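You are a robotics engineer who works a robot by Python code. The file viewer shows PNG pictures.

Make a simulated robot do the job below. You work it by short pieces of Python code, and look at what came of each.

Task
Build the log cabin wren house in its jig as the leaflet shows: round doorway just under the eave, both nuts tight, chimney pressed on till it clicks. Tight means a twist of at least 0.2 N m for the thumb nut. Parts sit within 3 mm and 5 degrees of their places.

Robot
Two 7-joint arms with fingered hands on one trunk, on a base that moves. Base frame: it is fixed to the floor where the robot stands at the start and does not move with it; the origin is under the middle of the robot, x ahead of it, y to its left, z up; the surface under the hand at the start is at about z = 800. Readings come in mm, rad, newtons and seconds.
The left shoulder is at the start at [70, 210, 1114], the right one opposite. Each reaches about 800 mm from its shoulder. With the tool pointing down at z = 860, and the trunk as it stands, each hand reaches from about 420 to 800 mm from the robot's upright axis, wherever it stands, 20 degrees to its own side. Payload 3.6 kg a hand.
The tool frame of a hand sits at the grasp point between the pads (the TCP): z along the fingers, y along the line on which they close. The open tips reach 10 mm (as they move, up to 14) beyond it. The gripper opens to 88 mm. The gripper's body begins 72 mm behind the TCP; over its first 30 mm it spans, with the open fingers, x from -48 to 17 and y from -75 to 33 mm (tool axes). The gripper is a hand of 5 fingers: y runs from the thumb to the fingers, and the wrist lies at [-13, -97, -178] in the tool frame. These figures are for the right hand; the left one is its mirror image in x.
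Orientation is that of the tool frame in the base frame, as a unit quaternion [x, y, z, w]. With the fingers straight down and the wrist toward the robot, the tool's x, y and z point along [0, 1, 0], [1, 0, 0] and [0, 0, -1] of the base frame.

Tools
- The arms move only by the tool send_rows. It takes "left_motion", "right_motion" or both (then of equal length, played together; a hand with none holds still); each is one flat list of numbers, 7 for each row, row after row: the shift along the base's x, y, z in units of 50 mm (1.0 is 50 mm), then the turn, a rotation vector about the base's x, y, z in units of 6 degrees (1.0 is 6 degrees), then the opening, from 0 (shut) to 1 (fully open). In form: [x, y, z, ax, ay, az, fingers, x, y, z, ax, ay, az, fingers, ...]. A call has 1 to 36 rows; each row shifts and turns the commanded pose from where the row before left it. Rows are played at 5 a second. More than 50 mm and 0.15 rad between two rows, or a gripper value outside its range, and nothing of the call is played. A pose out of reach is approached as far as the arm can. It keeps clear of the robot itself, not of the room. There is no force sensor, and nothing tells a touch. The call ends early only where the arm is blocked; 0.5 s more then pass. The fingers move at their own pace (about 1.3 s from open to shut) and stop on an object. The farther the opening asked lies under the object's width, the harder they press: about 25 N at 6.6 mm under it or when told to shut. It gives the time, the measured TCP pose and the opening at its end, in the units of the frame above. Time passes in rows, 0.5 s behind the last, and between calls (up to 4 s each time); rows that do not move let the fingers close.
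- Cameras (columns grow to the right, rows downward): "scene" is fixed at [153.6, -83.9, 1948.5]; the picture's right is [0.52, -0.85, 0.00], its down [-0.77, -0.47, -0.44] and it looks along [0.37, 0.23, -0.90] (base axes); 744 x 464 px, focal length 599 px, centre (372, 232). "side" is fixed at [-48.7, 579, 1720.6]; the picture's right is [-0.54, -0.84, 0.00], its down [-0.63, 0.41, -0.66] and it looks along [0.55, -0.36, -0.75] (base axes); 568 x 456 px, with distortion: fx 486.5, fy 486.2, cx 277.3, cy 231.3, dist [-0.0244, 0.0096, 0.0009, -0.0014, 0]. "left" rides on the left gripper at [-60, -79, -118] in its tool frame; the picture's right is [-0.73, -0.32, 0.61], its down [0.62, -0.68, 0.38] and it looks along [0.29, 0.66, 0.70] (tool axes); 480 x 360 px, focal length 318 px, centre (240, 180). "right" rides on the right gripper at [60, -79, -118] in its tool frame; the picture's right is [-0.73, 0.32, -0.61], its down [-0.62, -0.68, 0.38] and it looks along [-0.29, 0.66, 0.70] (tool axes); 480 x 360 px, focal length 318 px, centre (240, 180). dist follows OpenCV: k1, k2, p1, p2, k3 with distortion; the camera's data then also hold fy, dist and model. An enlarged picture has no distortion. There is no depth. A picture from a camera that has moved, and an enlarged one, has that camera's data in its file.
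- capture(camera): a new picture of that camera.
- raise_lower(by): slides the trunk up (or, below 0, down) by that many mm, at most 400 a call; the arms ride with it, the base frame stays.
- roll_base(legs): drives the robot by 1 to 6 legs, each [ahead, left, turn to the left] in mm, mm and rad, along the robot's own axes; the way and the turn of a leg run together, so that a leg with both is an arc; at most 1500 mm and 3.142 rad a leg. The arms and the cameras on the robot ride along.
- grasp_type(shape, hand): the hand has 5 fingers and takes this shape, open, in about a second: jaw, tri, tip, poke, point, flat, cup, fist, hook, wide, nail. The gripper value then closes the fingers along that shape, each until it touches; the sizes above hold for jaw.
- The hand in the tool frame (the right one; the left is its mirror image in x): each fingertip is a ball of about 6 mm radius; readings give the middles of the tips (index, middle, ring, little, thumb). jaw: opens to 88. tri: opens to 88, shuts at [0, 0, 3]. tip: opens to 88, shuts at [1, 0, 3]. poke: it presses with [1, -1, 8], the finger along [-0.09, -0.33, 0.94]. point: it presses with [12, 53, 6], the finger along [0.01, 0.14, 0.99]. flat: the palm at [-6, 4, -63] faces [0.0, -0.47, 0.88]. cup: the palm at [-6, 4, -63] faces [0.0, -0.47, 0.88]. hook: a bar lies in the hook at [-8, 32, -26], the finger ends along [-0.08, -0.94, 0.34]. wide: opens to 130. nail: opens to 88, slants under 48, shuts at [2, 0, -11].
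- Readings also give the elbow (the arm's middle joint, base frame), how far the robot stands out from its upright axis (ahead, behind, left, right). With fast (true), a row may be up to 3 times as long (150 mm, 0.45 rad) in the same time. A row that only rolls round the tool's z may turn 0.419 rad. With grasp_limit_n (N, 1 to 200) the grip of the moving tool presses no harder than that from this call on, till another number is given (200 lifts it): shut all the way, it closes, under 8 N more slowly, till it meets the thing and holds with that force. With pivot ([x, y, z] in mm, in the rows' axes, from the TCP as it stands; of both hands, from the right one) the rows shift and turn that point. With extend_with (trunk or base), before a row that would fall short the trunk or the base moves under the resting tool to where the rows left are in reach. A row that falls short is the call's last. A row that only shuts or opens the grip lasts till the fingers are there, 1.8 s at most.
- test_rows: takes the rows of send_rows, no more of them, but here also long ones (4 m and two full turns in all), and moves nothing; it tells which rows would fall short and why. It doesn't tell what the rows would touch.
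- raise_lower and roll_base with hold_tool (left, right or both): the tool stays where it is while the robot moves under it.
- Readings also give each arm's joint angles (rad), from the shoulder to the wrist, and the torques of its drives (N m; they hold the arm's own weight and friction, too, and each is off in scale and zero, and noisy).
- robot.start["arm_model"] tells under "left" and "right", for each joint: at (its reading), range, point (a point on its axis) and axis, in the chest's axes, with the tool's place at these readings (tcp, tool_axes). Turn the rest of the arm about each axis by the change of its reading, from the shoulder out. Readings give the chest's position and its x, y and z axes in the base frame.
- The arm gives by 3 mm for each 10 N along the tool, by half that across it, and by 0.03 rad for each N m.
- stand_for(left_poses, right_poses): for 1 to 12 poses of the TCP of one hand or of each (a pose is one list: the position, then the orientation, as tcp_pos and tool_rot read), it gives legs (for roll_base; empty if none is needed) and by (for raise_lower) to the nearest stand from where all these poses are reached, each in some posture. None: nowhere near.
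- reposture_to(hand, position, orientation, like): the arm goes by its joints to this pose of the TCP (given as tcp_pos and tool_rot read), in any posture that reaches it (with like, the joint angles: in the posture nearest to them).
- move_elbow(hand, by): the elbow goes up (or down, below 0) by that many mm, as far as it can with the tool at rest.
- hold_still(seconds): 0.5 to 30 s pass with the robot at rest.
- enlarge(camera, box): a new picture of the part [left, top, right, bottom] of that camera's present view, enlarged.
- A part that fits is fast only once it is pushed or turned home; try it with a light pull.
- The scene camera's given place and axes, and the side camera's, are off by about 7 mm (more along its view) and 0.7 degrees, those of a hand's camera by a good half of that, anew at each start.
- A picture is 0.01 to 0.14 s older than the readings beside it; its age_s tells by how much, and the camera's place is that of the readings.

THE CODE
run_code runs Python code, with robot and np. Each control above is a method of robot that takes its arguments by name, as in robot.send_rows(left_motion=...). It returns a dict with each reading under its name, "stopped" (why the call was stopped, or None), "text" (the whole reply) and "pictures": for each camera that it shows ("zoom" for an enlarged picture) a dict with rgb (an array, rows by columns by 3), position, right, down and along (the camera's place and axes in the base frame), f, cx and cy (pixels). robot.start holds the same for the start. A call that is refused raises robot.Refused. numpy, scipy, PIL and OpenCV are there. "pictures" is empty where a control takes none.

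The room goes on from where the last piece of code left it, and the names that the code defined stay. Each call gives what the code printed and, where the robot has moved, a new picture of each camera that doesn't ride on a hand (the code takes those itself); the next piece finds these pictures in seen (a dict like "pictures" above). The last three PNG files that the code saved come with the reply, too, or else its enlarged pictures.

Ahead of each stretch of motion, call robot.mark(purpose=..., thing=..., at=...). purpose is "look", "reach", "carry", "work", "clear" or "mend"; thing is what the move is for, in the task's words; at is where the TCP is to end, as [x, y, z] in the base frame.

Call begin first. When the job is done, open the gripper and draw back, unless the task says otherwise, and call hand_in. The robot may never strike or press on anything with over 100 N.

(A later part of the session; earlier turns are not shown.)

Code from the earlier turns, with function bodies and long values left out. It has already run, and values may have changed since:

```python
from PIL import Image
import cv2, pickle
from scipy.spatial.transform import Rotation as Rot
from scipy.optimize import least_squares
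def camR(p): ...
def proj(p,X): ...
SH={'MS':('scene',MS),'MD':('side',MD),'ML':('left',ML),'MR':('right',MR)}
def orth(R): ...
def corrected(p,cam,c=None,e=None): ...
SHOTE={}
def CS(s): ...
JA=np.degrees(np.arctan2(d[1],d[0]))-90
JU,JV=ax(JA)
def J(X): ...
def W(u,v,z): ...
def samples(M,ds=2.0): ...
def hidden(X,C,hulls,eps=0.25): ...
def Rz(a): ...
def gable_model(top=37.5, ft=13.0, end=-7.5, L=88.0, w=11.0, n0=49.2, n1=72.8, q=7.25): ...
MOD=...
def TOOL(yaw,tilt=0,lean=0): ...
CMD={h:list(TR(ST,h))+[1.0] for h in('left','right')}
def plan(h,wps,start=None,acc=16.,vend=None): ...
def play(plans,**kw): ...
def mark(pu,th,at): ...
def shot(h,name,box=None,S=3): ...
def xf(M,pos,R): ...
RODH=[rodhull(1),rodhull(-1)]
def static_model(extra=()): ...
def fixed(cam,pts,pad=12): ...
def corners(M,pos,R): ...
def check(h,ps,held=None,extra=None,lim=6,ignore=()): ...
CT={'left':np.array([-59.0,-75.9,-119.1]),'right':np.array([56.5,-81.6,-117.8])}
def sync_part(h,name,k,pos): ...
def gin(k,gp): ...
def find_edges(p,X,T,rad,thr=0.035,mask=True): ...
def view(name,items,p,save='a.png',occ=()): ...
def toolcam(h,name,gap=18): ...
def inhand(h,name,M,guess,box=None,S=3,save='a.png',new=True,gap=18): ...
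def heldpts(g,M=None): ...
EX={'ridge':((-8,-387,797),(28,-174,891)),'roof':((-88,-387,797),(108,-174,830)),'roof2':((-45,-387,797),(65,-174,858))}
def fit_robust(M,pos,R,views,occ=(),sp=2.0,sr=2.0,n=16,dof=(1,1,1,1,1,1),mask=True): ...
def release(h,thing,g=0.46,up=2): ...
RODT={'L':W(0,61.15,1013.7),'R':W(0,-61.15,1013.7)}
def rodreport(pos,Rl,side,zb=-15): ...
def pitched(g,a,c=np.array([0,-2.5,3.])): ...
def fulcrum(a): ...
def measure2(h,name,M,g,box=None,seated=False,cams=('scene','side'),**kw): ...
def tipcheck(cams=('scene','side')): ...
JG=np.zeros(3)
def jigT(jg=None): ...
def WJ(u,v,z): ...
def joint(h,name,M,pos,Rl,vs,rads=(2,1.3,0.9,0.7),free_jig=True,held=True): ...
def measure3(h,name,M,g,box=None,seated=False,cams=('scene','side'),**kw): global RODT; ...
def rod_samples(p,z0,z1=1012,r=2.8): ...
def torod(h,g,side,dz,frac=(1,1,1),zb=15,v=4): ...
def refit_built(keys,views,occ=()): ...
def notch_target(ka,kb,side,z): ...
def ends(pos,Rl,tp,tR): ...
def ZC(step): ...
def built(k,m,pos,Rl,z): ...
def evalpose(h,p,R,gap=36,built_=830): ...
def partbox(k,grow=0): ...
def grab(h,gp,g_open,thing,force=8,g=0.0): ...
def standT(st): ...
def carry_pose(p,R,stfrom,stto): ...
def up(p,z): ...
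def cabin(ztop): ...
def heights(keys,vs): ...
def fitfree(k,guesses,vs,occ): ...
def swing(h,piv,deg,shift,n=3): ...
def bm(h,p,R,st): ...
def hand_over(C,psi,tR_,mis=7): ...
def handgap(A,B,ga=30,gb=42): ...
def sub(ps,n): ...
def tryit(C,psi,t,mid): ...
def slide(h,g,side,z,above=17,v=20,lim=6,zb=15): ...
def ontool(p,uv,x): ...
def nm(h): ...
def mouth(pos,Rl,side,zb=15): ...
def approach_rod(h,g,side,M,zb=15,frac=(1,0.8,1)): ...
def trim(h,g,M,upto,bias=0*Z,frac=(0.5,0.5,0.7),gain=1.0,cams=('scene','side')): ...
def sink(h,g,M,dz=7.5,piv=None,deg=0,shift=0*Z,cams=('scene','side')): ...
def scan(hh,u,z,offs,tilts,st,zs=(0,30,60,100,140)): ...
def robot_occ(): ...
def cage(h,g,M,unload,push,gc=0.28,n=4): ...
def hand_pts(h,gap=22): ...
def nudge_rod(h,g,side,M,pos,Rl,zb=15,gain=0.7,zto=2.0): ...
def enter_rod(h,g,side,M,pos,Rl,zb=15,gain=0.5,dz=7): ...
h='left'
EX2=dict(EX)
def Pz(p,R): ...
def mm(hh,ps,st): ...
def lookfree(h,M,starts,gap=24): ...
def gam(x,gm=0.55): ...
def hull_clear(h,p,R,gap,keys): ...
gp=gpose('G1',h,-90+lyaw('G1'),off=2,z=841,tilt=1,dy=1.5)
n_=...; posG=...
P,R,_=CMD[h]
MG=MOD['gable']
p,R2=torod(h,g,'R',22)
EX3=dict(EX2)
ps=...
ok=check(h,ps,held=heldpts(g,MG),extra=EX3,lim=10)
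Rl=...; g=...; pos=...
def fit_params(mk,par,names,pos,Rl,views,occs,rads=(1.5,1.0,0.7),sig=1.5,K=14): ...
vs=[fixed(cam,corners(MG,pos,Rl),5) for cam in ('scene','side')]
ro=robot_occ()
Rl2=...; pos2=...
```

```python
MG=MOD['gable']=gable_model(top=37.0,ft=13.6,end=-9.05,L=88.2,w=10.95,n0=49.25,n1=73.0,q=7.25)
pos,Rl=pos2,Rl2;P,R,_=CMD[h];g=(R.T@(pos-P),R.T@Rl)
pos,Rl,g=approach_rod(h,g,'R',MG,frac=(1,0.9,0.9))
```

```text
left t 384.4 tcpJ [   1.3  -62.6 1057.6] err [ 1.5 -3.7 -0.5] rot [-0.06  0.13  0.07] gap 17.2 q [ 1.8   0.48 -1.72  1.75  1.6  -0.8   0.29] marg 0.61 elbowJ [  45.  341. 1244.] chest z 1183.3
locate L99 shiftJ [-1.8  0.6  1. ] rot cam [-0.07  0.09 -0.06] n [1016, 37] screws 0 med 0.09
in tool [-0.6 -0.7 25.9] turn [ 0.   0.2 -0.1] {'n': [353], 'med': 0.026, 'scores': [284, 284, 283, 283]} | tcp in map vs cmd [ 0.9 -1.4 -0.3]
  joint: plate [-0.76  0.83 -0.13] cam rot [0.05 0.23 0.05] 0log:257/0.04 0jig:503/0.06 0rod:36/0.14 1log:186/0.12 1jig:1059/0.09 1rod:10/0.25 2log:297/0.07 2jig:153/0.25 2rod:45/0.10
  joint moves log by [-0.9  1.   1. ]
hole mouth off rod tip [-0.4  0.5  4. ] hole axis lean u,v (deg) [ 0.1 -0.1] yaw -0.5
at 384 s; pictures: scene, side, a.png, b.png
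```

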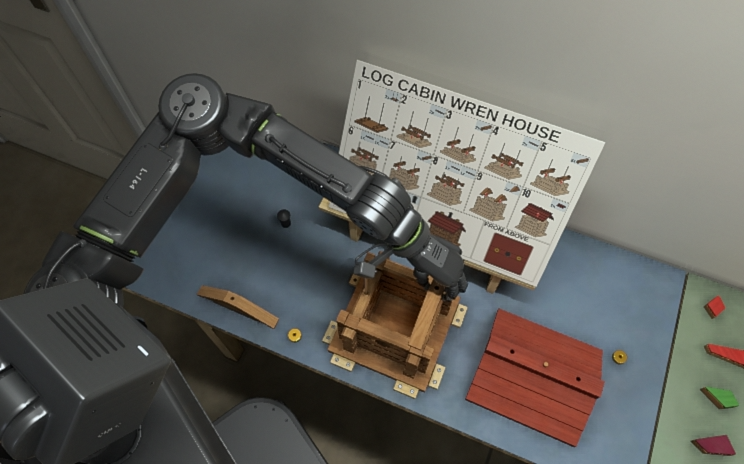

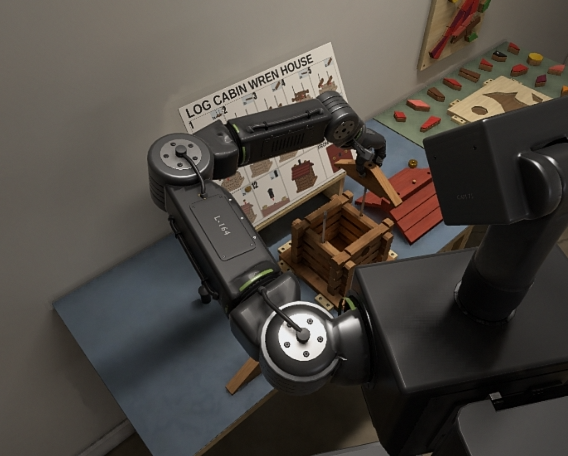

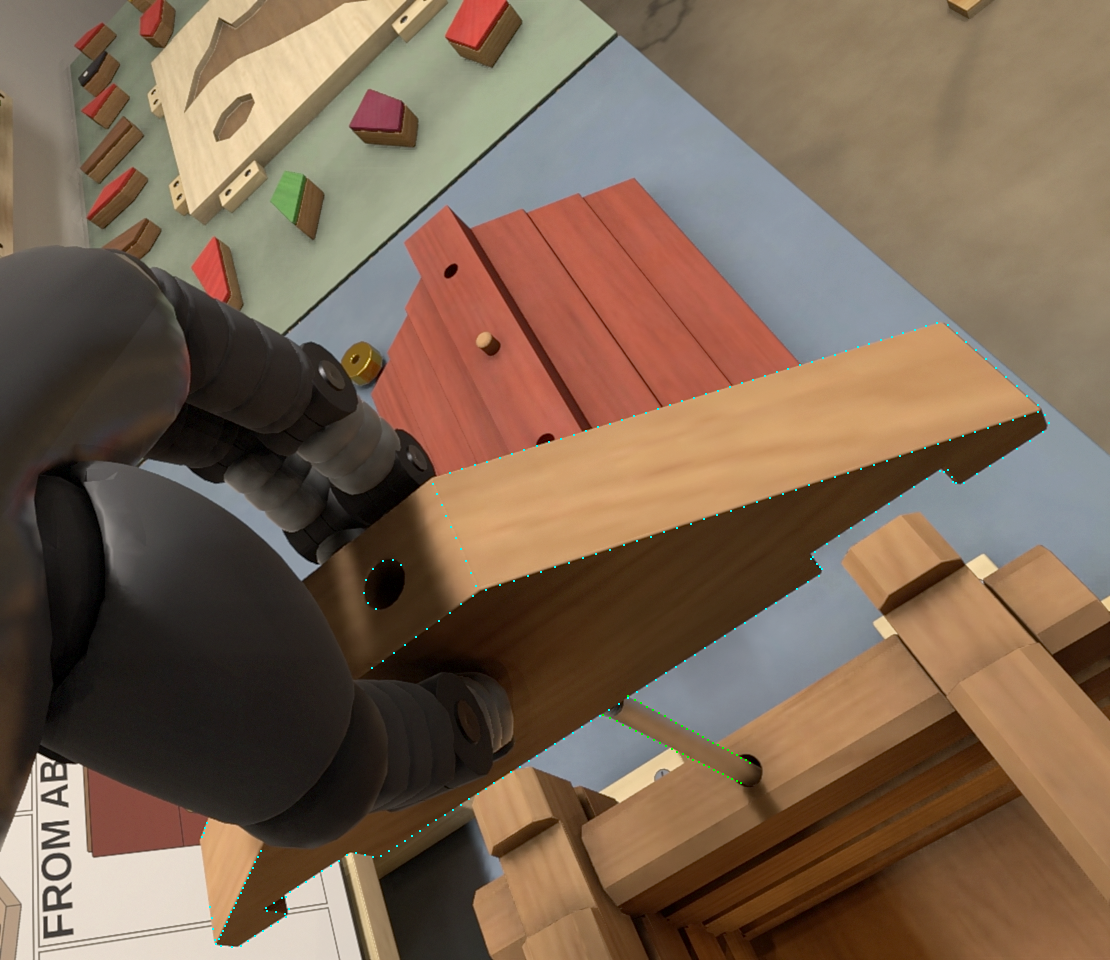

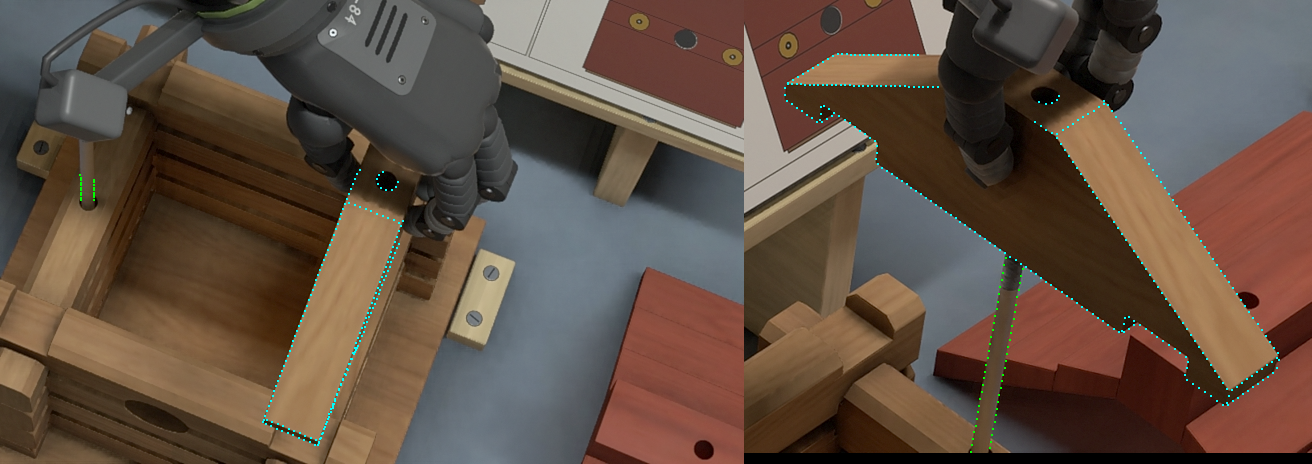

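```python
pos,Rl,g=enter_rod(h,g,'R',MG,pos,Rl,gain=0.5,dz=8)
```

```text
left t 385.8 tcpJ [   2.2  -63.1 1047.7] err [ 1.7 -3.5 -2.2] rot [0.06 0.12 0.19] gap 17.2 q [ 1.79  0.48 -1.73  1.76  1.58 -0.79  0.3 ] marg 0.62 elbowJ [  48.  340. 1242.] chest z 1183.3
locate L100 shiftJ [-0.4  0.3  0.3] rot cam [-0.04  0.08 -0.04] n [1005, 32] screws 0 med 0.08
in tool [-1.  -0.9 25.9] turn [-0.3  0.5 -1.7] {'n': [345], 'med': 0.027, 'scores': [280, 280, 280, 280]} | tcp in map vs cmd [ 0.8 -1.2 -0.8]
  joint: plate [-0.79  0.82 -0.11] cam rot [0.09 0.22 0.04] 0log:253/0.04 0jig:502/0.06 0rod:32/0.12 1log:186/0.12 1jig:1033/0.09 1rod:4/0.77 2log:298/0.07 2jig:183/0.26 2rod:39/0.09
  joint moves log by [-0.9  1.   0.8]
hole mouth off rod tip [-0.2  0.1 -5. ] hole axis lean u,v (deg) [-0.   0.1] yaw 1.0
at 386 s; pictures: scene, side, a.png, b.png
```

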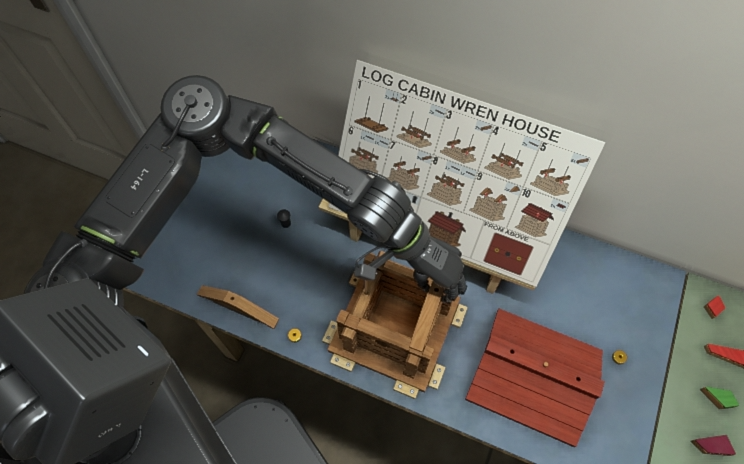

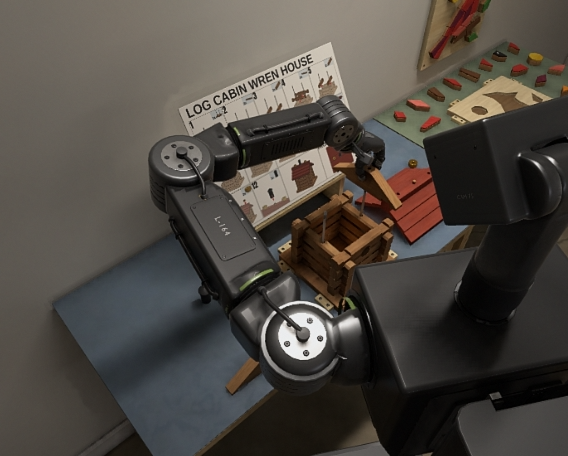

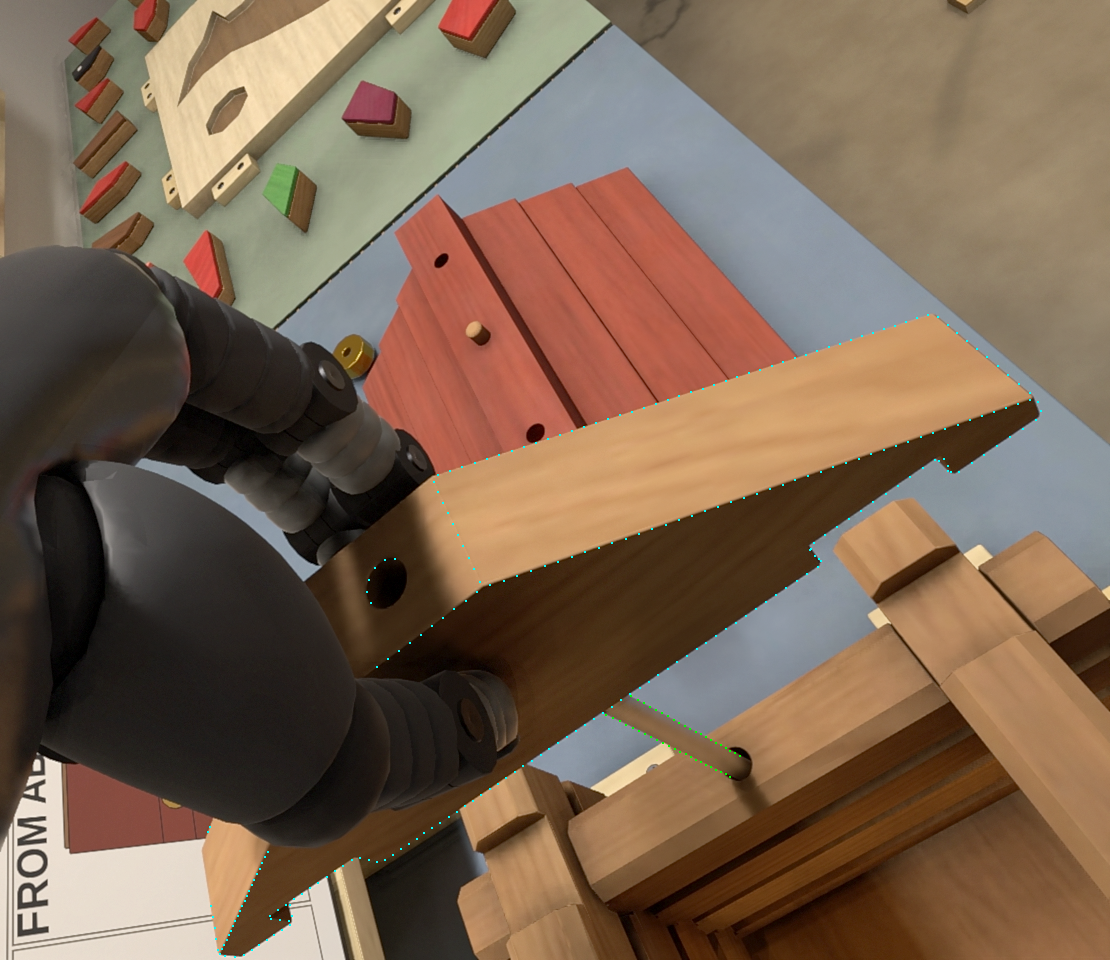

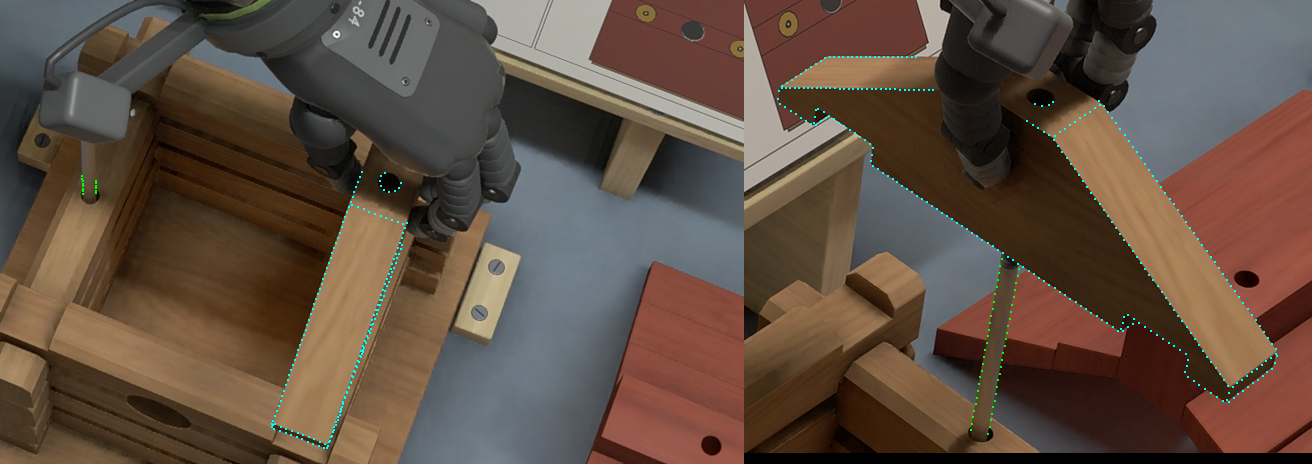

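```python
mark('carry','first gable',W(1,-61,ZC(9)+26))
r=slide(h,g,'R',ZC(9),above=18,v=16,lim=5)
if r is not None:
    n_=nm(h);pos,Rl,g=measure3(h,n_,MG,g,seated=True)
    refit_built(['A','G'],[CS(n_)]+cabin(940),occ=xf(MG,pos,Rl)['H'])
    tp,tR=notch_target('A','G',-JV,ZC(9));ends(pos,Rl,tp,tR)
```

```text
{'rodR': (6, 'fing')} 0.63
left t 387.9 tcpJ [  2.2 -62.6 976.9] err [ 1.1 -2.8 -1.5] rot [ 0.02  0.18 -0.2 ] gap 17.2 q [ 1.67  0.47 -1.8   1.75  1.44 -0.68  0.3 ] marg 0.73 elbowJ [  48.  332. 1209.] chest z 1185.8
locate L101 shiftJ [-1.8  1.   0.7] rot cam [-0.03  0.07 -0.  ] n [755, 0] screws 0 med 0.08
in tool [-1.2 -0.4 25.5] turn [ 0.  -0.2  0. ] {'n': [354], 'med': 0.028, 'scores': [285, 285, 285, 285]} | tcp in map vs cmd [ 0.1  0.3 -0.5]
  joint: plate [-0.74  0.7  -0.09] cam rot [0.07 0.24 0.07] 0log:258/0.04 0jig:374/0.05 0rod:0/0.00 1log:183/0.10 1jig:889/0.12 1rod:14/0.68 2log:285/0.05 2jig:380/0.10 2rod:11/0.20
  joint moves log by [-0.9  0.8  0.8]
   A lies at [ 60.9  -0.2 919.4] yaw -0.04 {'n': [66, 181, 533], 'med': 0.185}
   G lies at [-61.1  -1.1 919.4] yaw -0.06 {'n': [150, 618, 521], 'med': 0.147}
   notch ends | J[ 60. -61.]: along -0.5 across 0.7 up 18.5 | J[-62. -61.]: along -0.5 across 2.1 up 19.0 | roll -0.0
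at 388 s; pictures: scene, side, a.png, b.png
```

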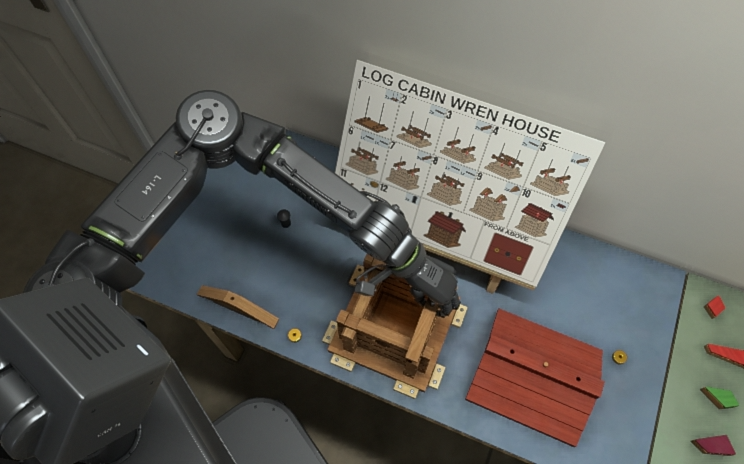

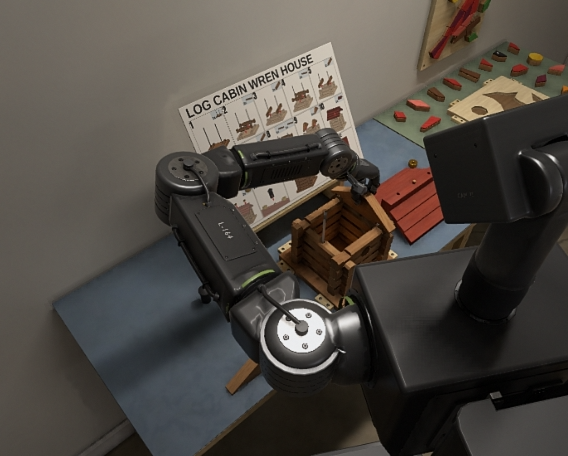

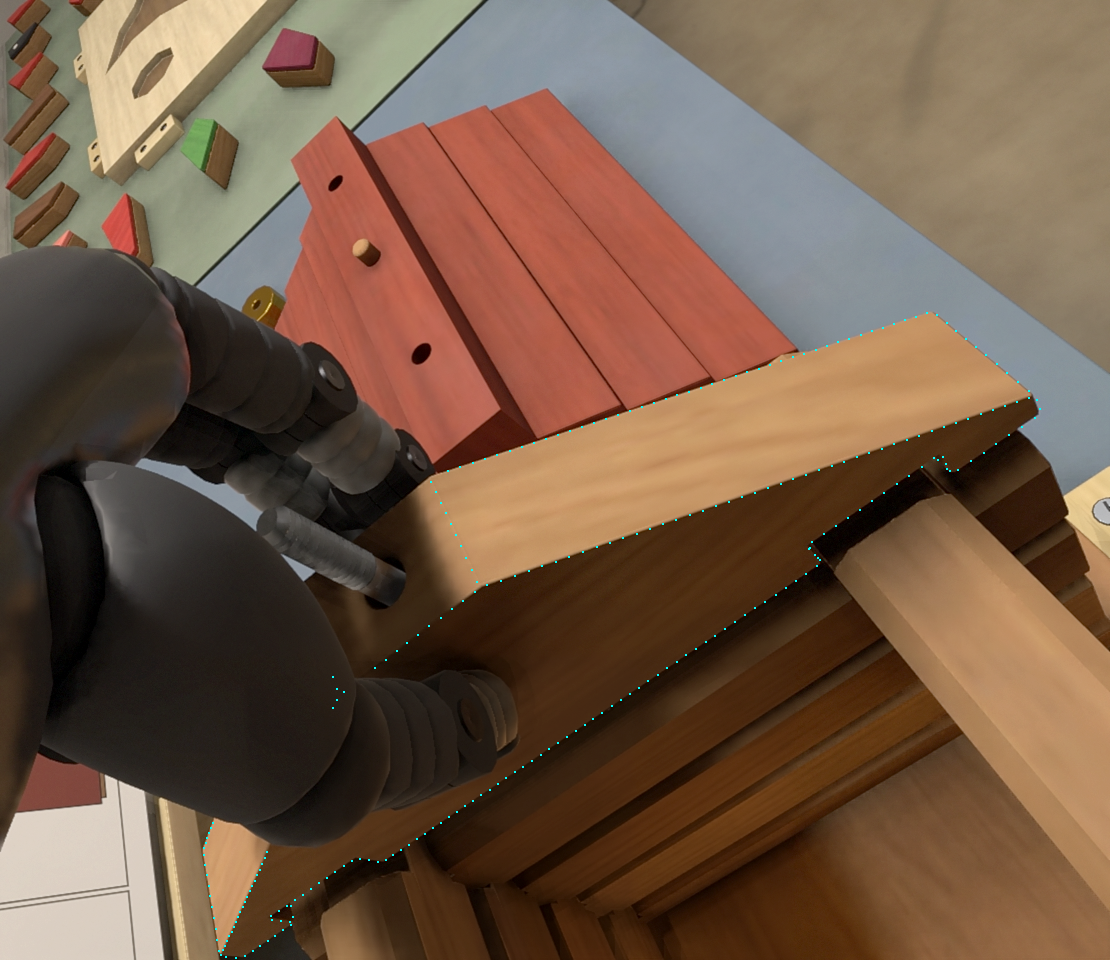

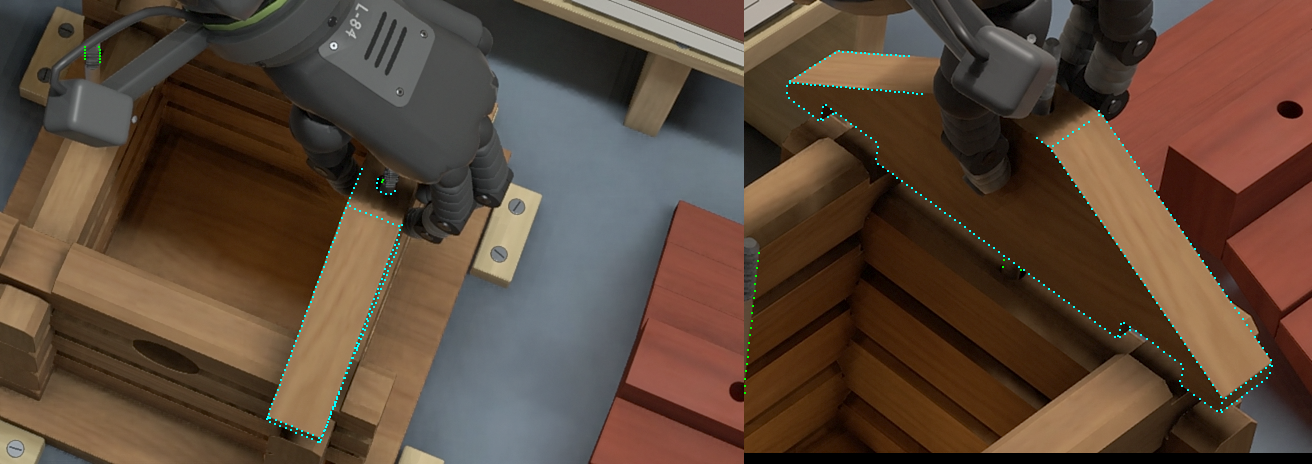

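```python
print(J(tp),J(RODT['R']))
pos,Rl,g=trim(h,g,MG,11.5,bias=+0.2*JV,frac=(0.5,0.5,0.8),gain=0.8)
```

```text
[ -1.017 -61.054 934.4  ] [  -0.841  -60.446 1013.7  ]
[ 0.3 -0.9 -7.2]
left t 389.0 tcpJ [  3.9 -63.5 969.9] err [ 2.8 -3.9 -1.7] rot [-0.    0.21 -0.13] gap 17.0 q [ 1.65  0.47 -1.81  1.74  1.42 -0.67  0.32] marg 0.74 elbowJ [  48.  332. 1202.] chest z 1185.8
locate L102 shiftJ [ 0.8 -1.9 -2.6] rot cam [-0.32  0.19  0.02] n [654, 3] screws 0 med 0.08
in tool [-1.6 -0.6 25.8] turn [-0.1  0.3 -0. ] {'n': [355], 'med': 0.03, 'scores': [277, 277, 277, 277]} | tcp in map vs cmd [ 4.8 -3.8 -5.6]
  joint: plate [-0.74  0.65 -0.11] cam rot [-0.67  0.83  0.22] 0log:256/0.04 0jig:398/0.11 0rod:3/0.28 1log:165/0.23 1jig:792/0.11 1rod:30/0.16 2log:254/0.24 2jig:387/0.13 2rod:11/0.14
  joint moves log by [-0.9  0.   2.1]
   notch ends | J[ 60. -61.]: along 4.1 across -2.5 up 7.0 | J[-62. -61.]: along 4.1 across -1.7 up 7.8 | roll 1.2
at 389 s; pictures: scene, side, a.png, b.png
```

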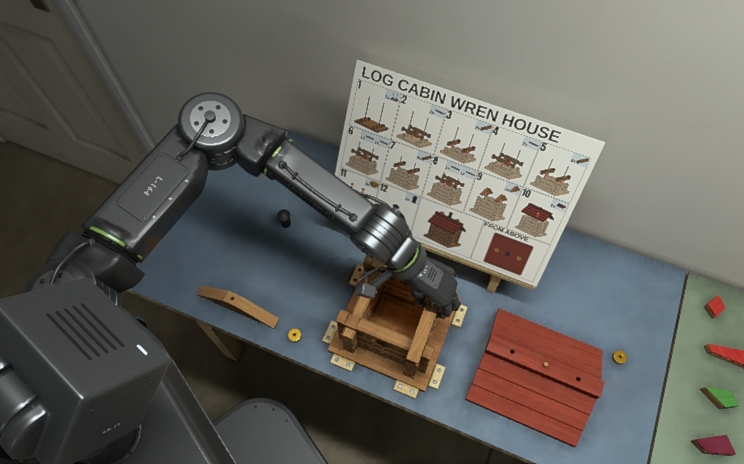

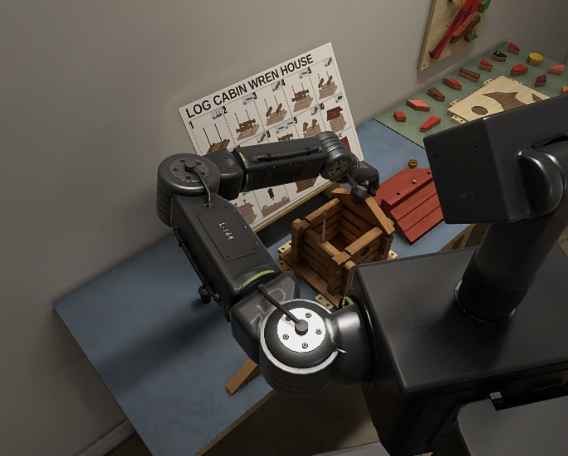

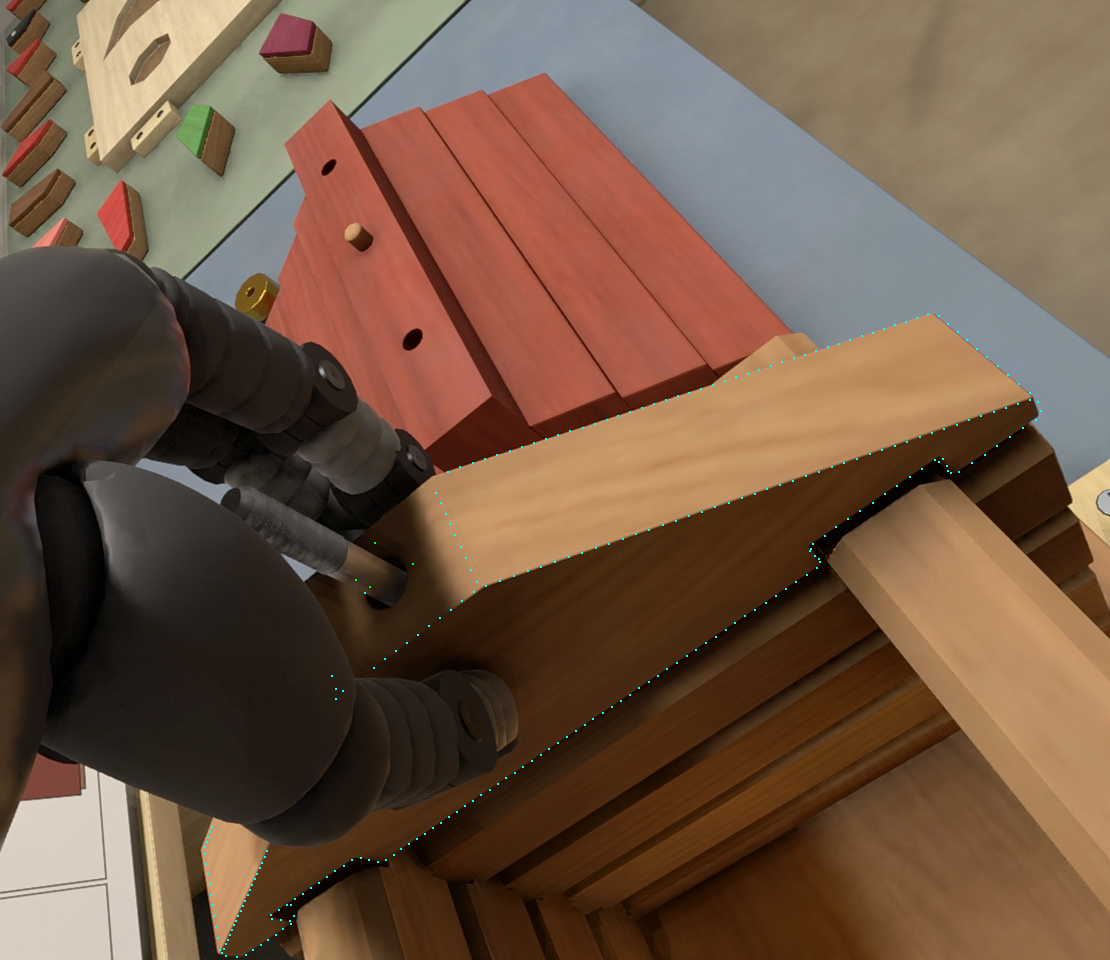

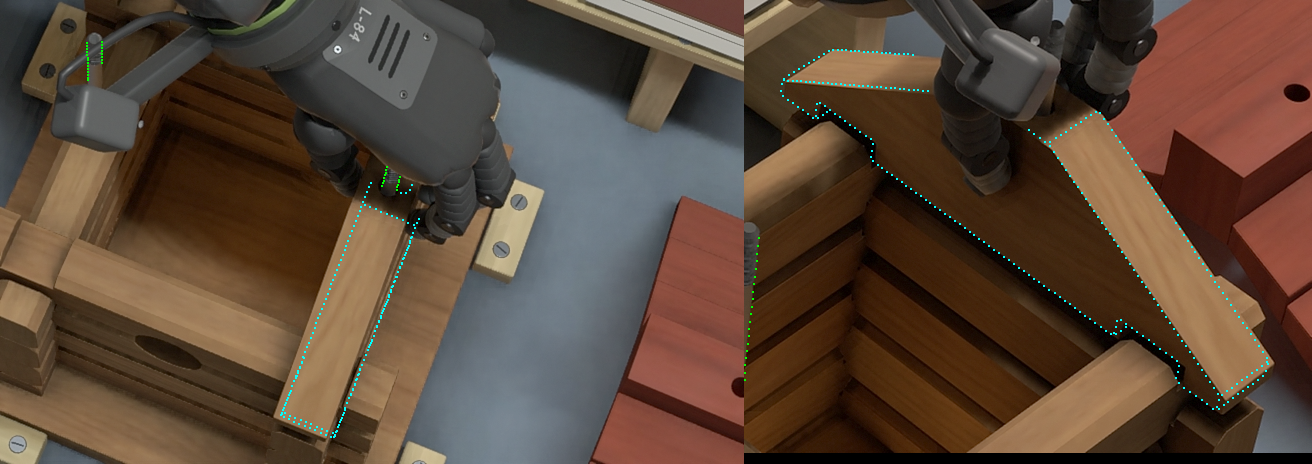

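```python
def measure4(h,name,M,g,box=None,new=True,guess=None,gap=18,cams=('scene','side'),seated=True):
    global RODT
    P,R=CMD[h][:2]
    if guess is not None: P=guess-R@g[0];CMD[h][0]=P
    vs=[fixed(cam,corners(M,P+R@g[0],R@g[1]),5) for cam in cams]
    if new: shot(h,name,box or ([0,40,370,360] if h=='right' else [110,40,480,360]))
    SHOTE.pop(name,None);p=toolcam(h,name,gap);Rj,tj=jigT();S=xf(static_model(),tj,Rj);occ=RODH+(S['H'] if seated else []);ro=robot_occ()
    pos,Rl,info=fit_robust(M,P+R@g[0],R@g[1],[p],occ=occ,sp=1.5,n=8)
    gt=(R.T@(pos-P),R.T@Rl)
    pos1,Rl1,info1=fit_robust(M,pos,Rl,vs,occ=occ+ro,sp=1.5,n=8,dof=(1,1,1,0,0,0))
    cam,raw=SH[name];p0=corrected(raw,cam);e=np.zeros(6);e[:3]=orth(camR(raw))@(p['position']+pos1-pos-p0['position']);SHOTE[name]=e
    print('in tool',gt[0].round(1),'turn',np.degrees(Rot.from_matrix(gt[1]@g[1].T).as_rotvec()).round(1),info['med'],'| fixed views shift',(Rz(JA).T@(pos1-pos)).round(1),info1)
    e,pos2,Rl2,jg=joint(h,name,M,pos1,Rl,vs,rads=(1.5,1.1,0.9,0.7))
    print('  joint moves part by',(Rz(JA).T@(pos2-pos1)).round(1))
    pos,Rl=pos2,Rl2;SHOTE[name]=e;JG[:]=jg;p=CS(name);CMD[h][0]=p['position']-R@CT[h];g=(R.T@(pos-CMD[h][0]),R.T@Rl)
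    RODT={'L':WJ(0,61.15,1013.7),'R':WJ(0,-61.15,1013.7)}
    Rj,tj=jigT();S=xf(static_model(),tj,Rj);occ=RODH+S['H'];ims=[]
    for i,q in enumerate([p]+vs):
        Xr=np.vstack([rod_samples(q,900),samples(static_model(),4.0)[0]])@Rj.T+tj;Xr=Xr[(Xr-q['position'])@q['along']>40];q['dbg']=Xr[~hidden(Xr,q['position'],xf(M,pos,Rl)['H']+S['H']+(ro if i else []))]
        im=view('',[(M,pos,Rl)],q,None,occ+(ro if i else []))
        if i==0: Image.fromarray(im).save('a.png')
        else: ims.append(cv2.copyMakeBorder(im,0,464-im.shape[0],0,0,0))
    if ims: Image.fromarray(np.hstack(ims)).save('b.png')
    return pos,Rl,g
measure3_old=measure3
pos,Rl,g=measure4(h,'L102',MG,g,new=False,guess=tp+[0,0,11.5]);ends(pos,Rl,tp,tR)
```

```text
in tool [-1.7 -0.5 25.9] turn [-1.4  0.8 -0.3] 0.024 | fixed views shift [-0.3  3.2 -2.3] {'n': [257, 402], 'med': 0.108, 'scores': [458, 457, 457, 457]}
  joint: plate [-0.7   0.67 -0.09] cam rot [ 0.03  0.17 -0.08] 0log:256/0.03 0jig:351/0.05 0rod:4/0.06 1log:189/0.11 1jig:882/0.11 1rod:23/0.20 2log:293/0.04 2jig:382/0.13 2rod:11/0.14
  joint moves part by [ 0.1 -0.1 -0. ]
   notch ends | J[ 60. -61.]: along 0.3 across 0.5 up 10.9 | J[-62. -61.]: along 0.3 across 0.7 up 10.9 | roll -0.1
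at 389 s; pictures: a.png, b.png
```

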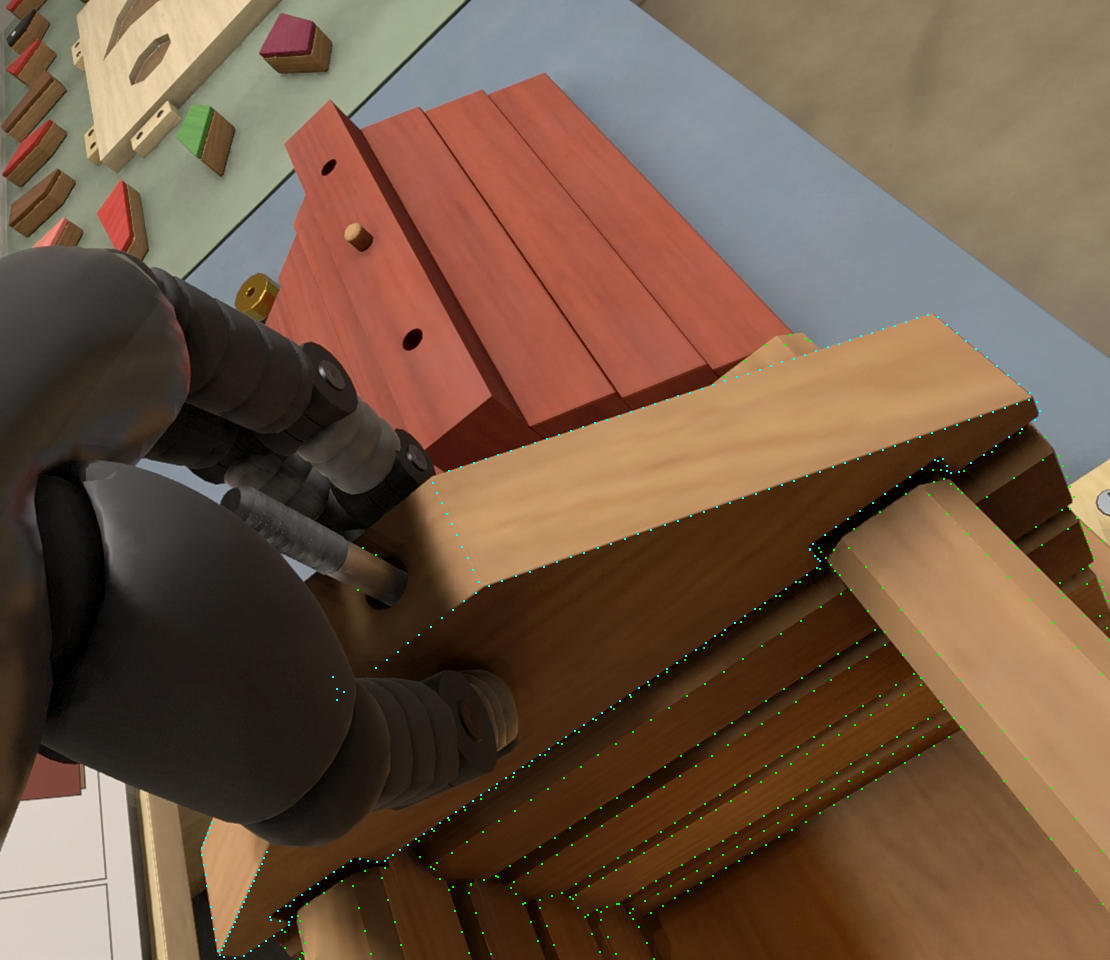

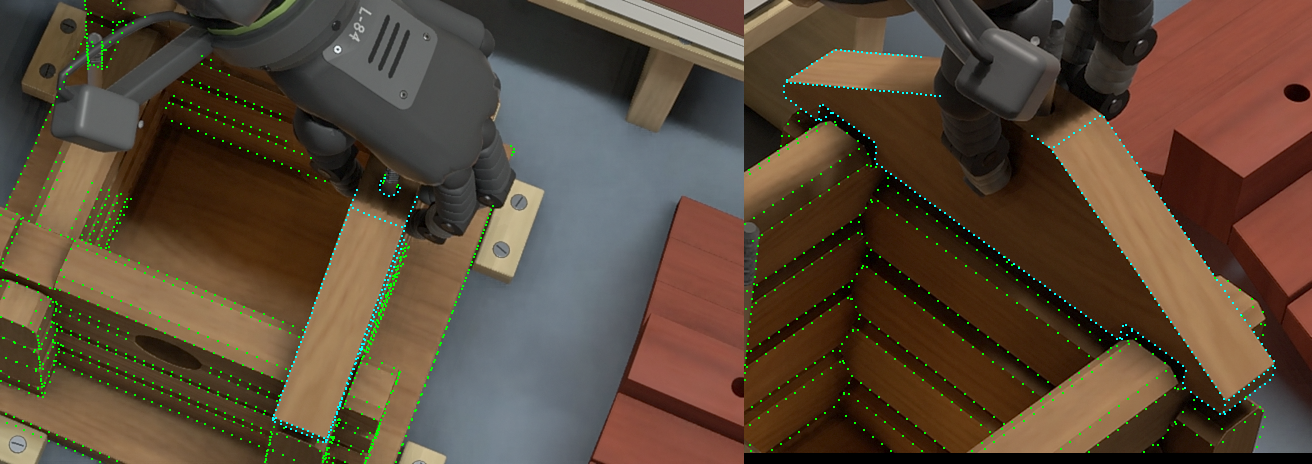

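```python
def measure3(h,name,M,g,box=None,seated=False,cams=('scene','side'),**kw): return measure4(h,name,M,g,box=box,cams=cams,**kw)
pos,Rl,g=sink(h,g,MG,dz=9.0,shift=-0.35*JV-0.1*JU)
```

```text
left t 390.5 tcpJ [  2.6 -63.6 964.3] err [ 0.9 -3.6  2.1] rot [-0.11  0.22 -0.13] gap 16.9 q [ 1.67  0.46 -1.84  1.74  1.42 -0.64  0.33] marg 0.72 elbowJ [  52.  327. 1203.] chest z 1182.7
in tool [-1.2 -0.6 22.2] turn [-0.  -0.2  1.7] 0.03 | fixed views shift [-1.4 -0.7  2.5] {'n': [244, 363], 'med': 0.057, 'scores': [462, 461, 460, 459]}
  joint: plate [-0.83  0.6  -0.15] cam rot [ 0.03  0.09 -0.05] 0log:263/0.03 0jig:343/0.05 0rod:3/0.20 1log:178/0.08 1jig:847/0.12 1rod:25/0.24 2log:263/0.04 2jig:420/0.11 2rod:12/0.18
  joint moves part by [ 0.  0. -0.]
   notch ends | J[ 60. -61.]: along -0.3 across -2.3 up 8.0 | J[-62. -61.]: along -0.2 across 1.6 up 8.3 | roll -0.1
at 391 s; pictures: scene, side, a.png, b.png
```

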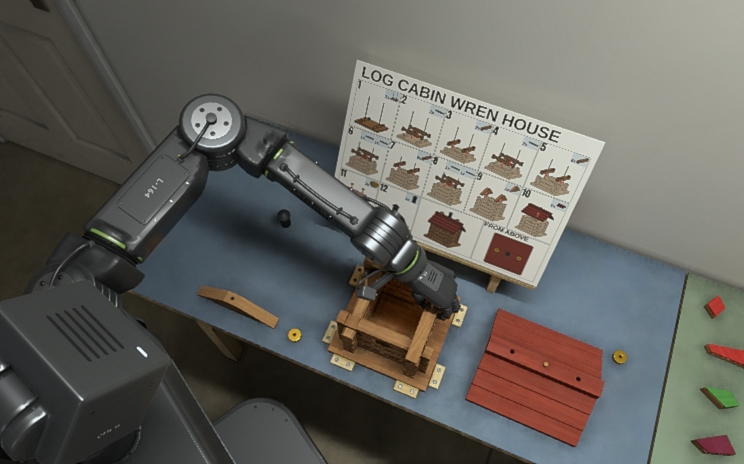

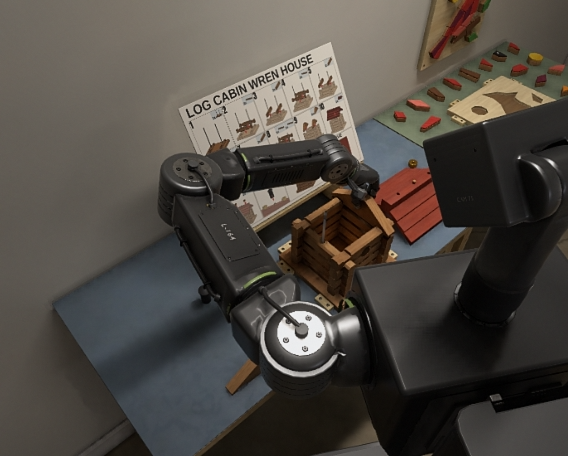

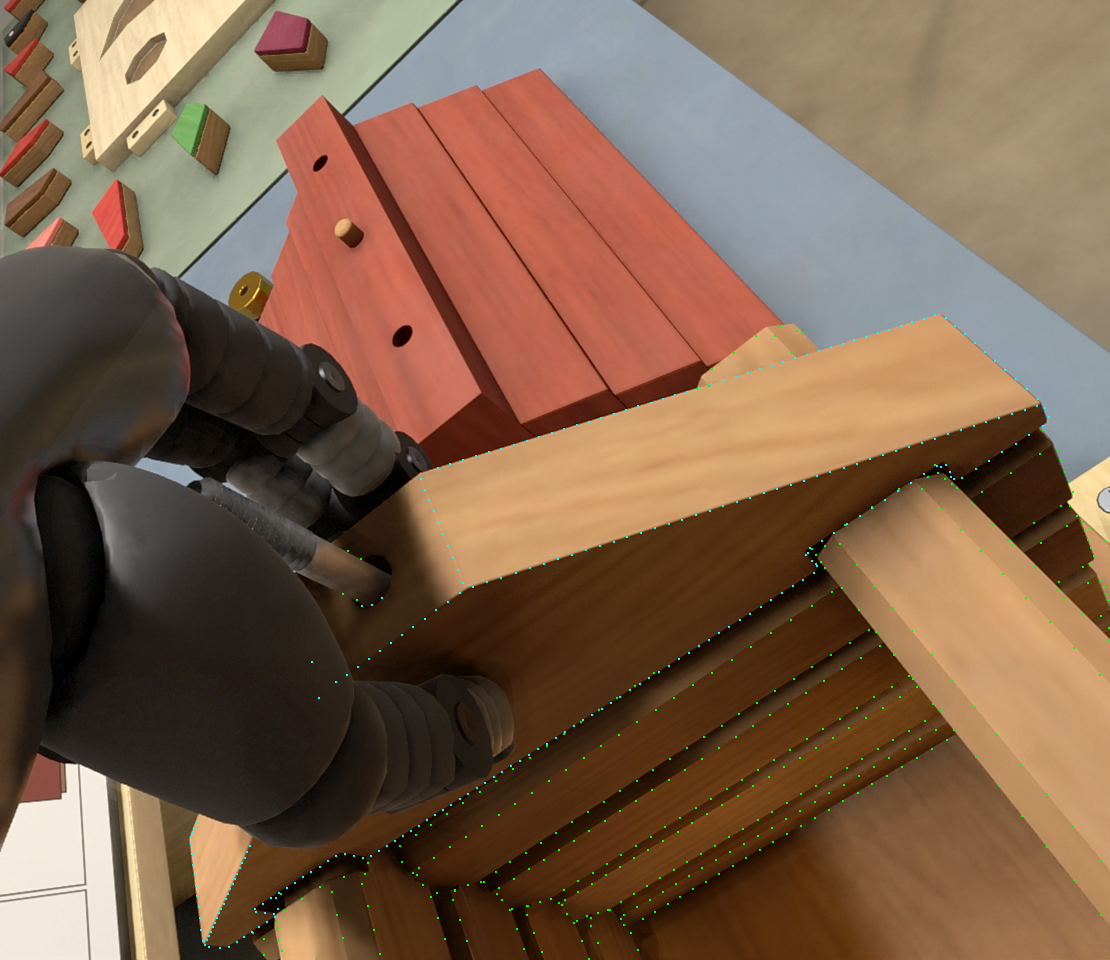

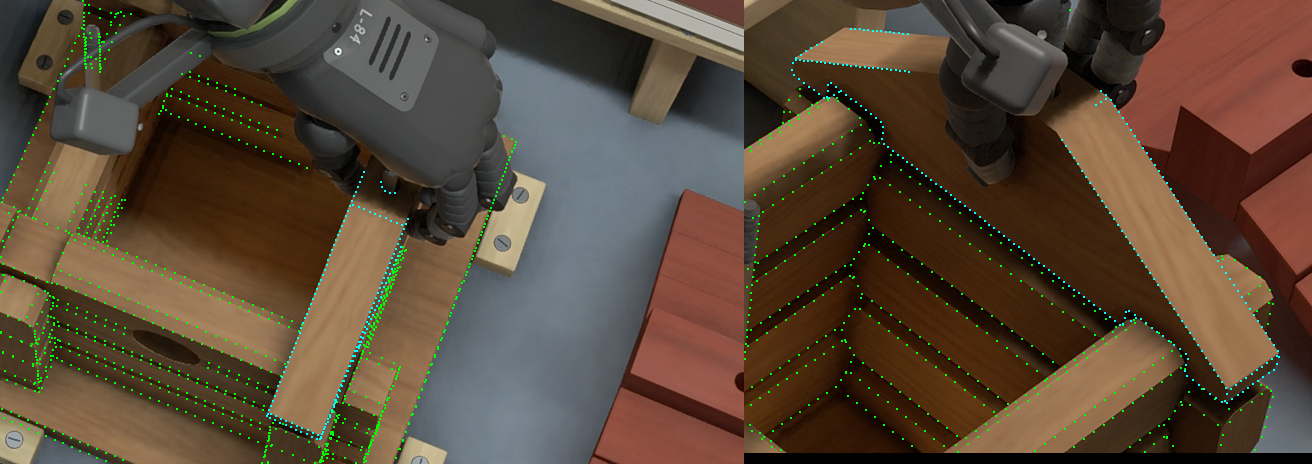

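```python
mark('mend','first gable',CMD[h][0]+[0,0,1])
P,R,gg=CMD[h];P1=P+[0,0,3.4]
piv=np.array([pos[0],pos[1],P1[2]]);T=Rz(1.75)
ps=[(P+[0,0,1.7],R,gg),(P1,R,gg),(piv+Rz(0.9)@(P1-piv),Rz(0.9)@R,gg),(piv+T@(P1-piv)+0.3*JV,T@R,gg)]
play({h:ps})
pos,Rl,g=measure4(h,nm(h),MG,g,guess=pos+[0,0,1]);ends(pos,Rl,tp,tR)
```

```text
left t 391.8 tcpJ [  2.5 -62.4 963.7] err [ 1.8 -2.  -4.6] rot [ 0.13  0.37 -0.05] gap 17.4 q [ 1.68  0.46 -1.84  1.75  1.38 -0.65  0.4 ] marg 0.72 elbowJ [  50.  329. 1204.] chest z 1181.4
in tool [-1.1 -1.2 23.4] turn [-0.3 -0.3 -0.4] 0.03 | fixed views shift [ 0.6  0.2 -1. ] {'n': [235, 339], 'med': 0.183, 'scores': [309, 283, 275, 274]}
  joint: plate [-0.78  0.65 -0.16] cam rot [ 0.05 -0.38  0.62] 0log:256/0.08 0jig:332/0.09 0rod:3/0.47 1log:177/0.12 1jig:803/0.13 1rod:30/0.18 2log:264/0.19 2jig:391/0.14 2rod:12/0.24
  joint moves part by [-0.4 -0.3  0.6]
   notch ends | J[ 60. -61.]: along 0.5 across 0.0 up 8.1 | J[-62. -61.]: along 0.5 across 0.1 up 7.4 | roll -0.5
at 392 s; pictures: scene, side, a.png, b.png
```

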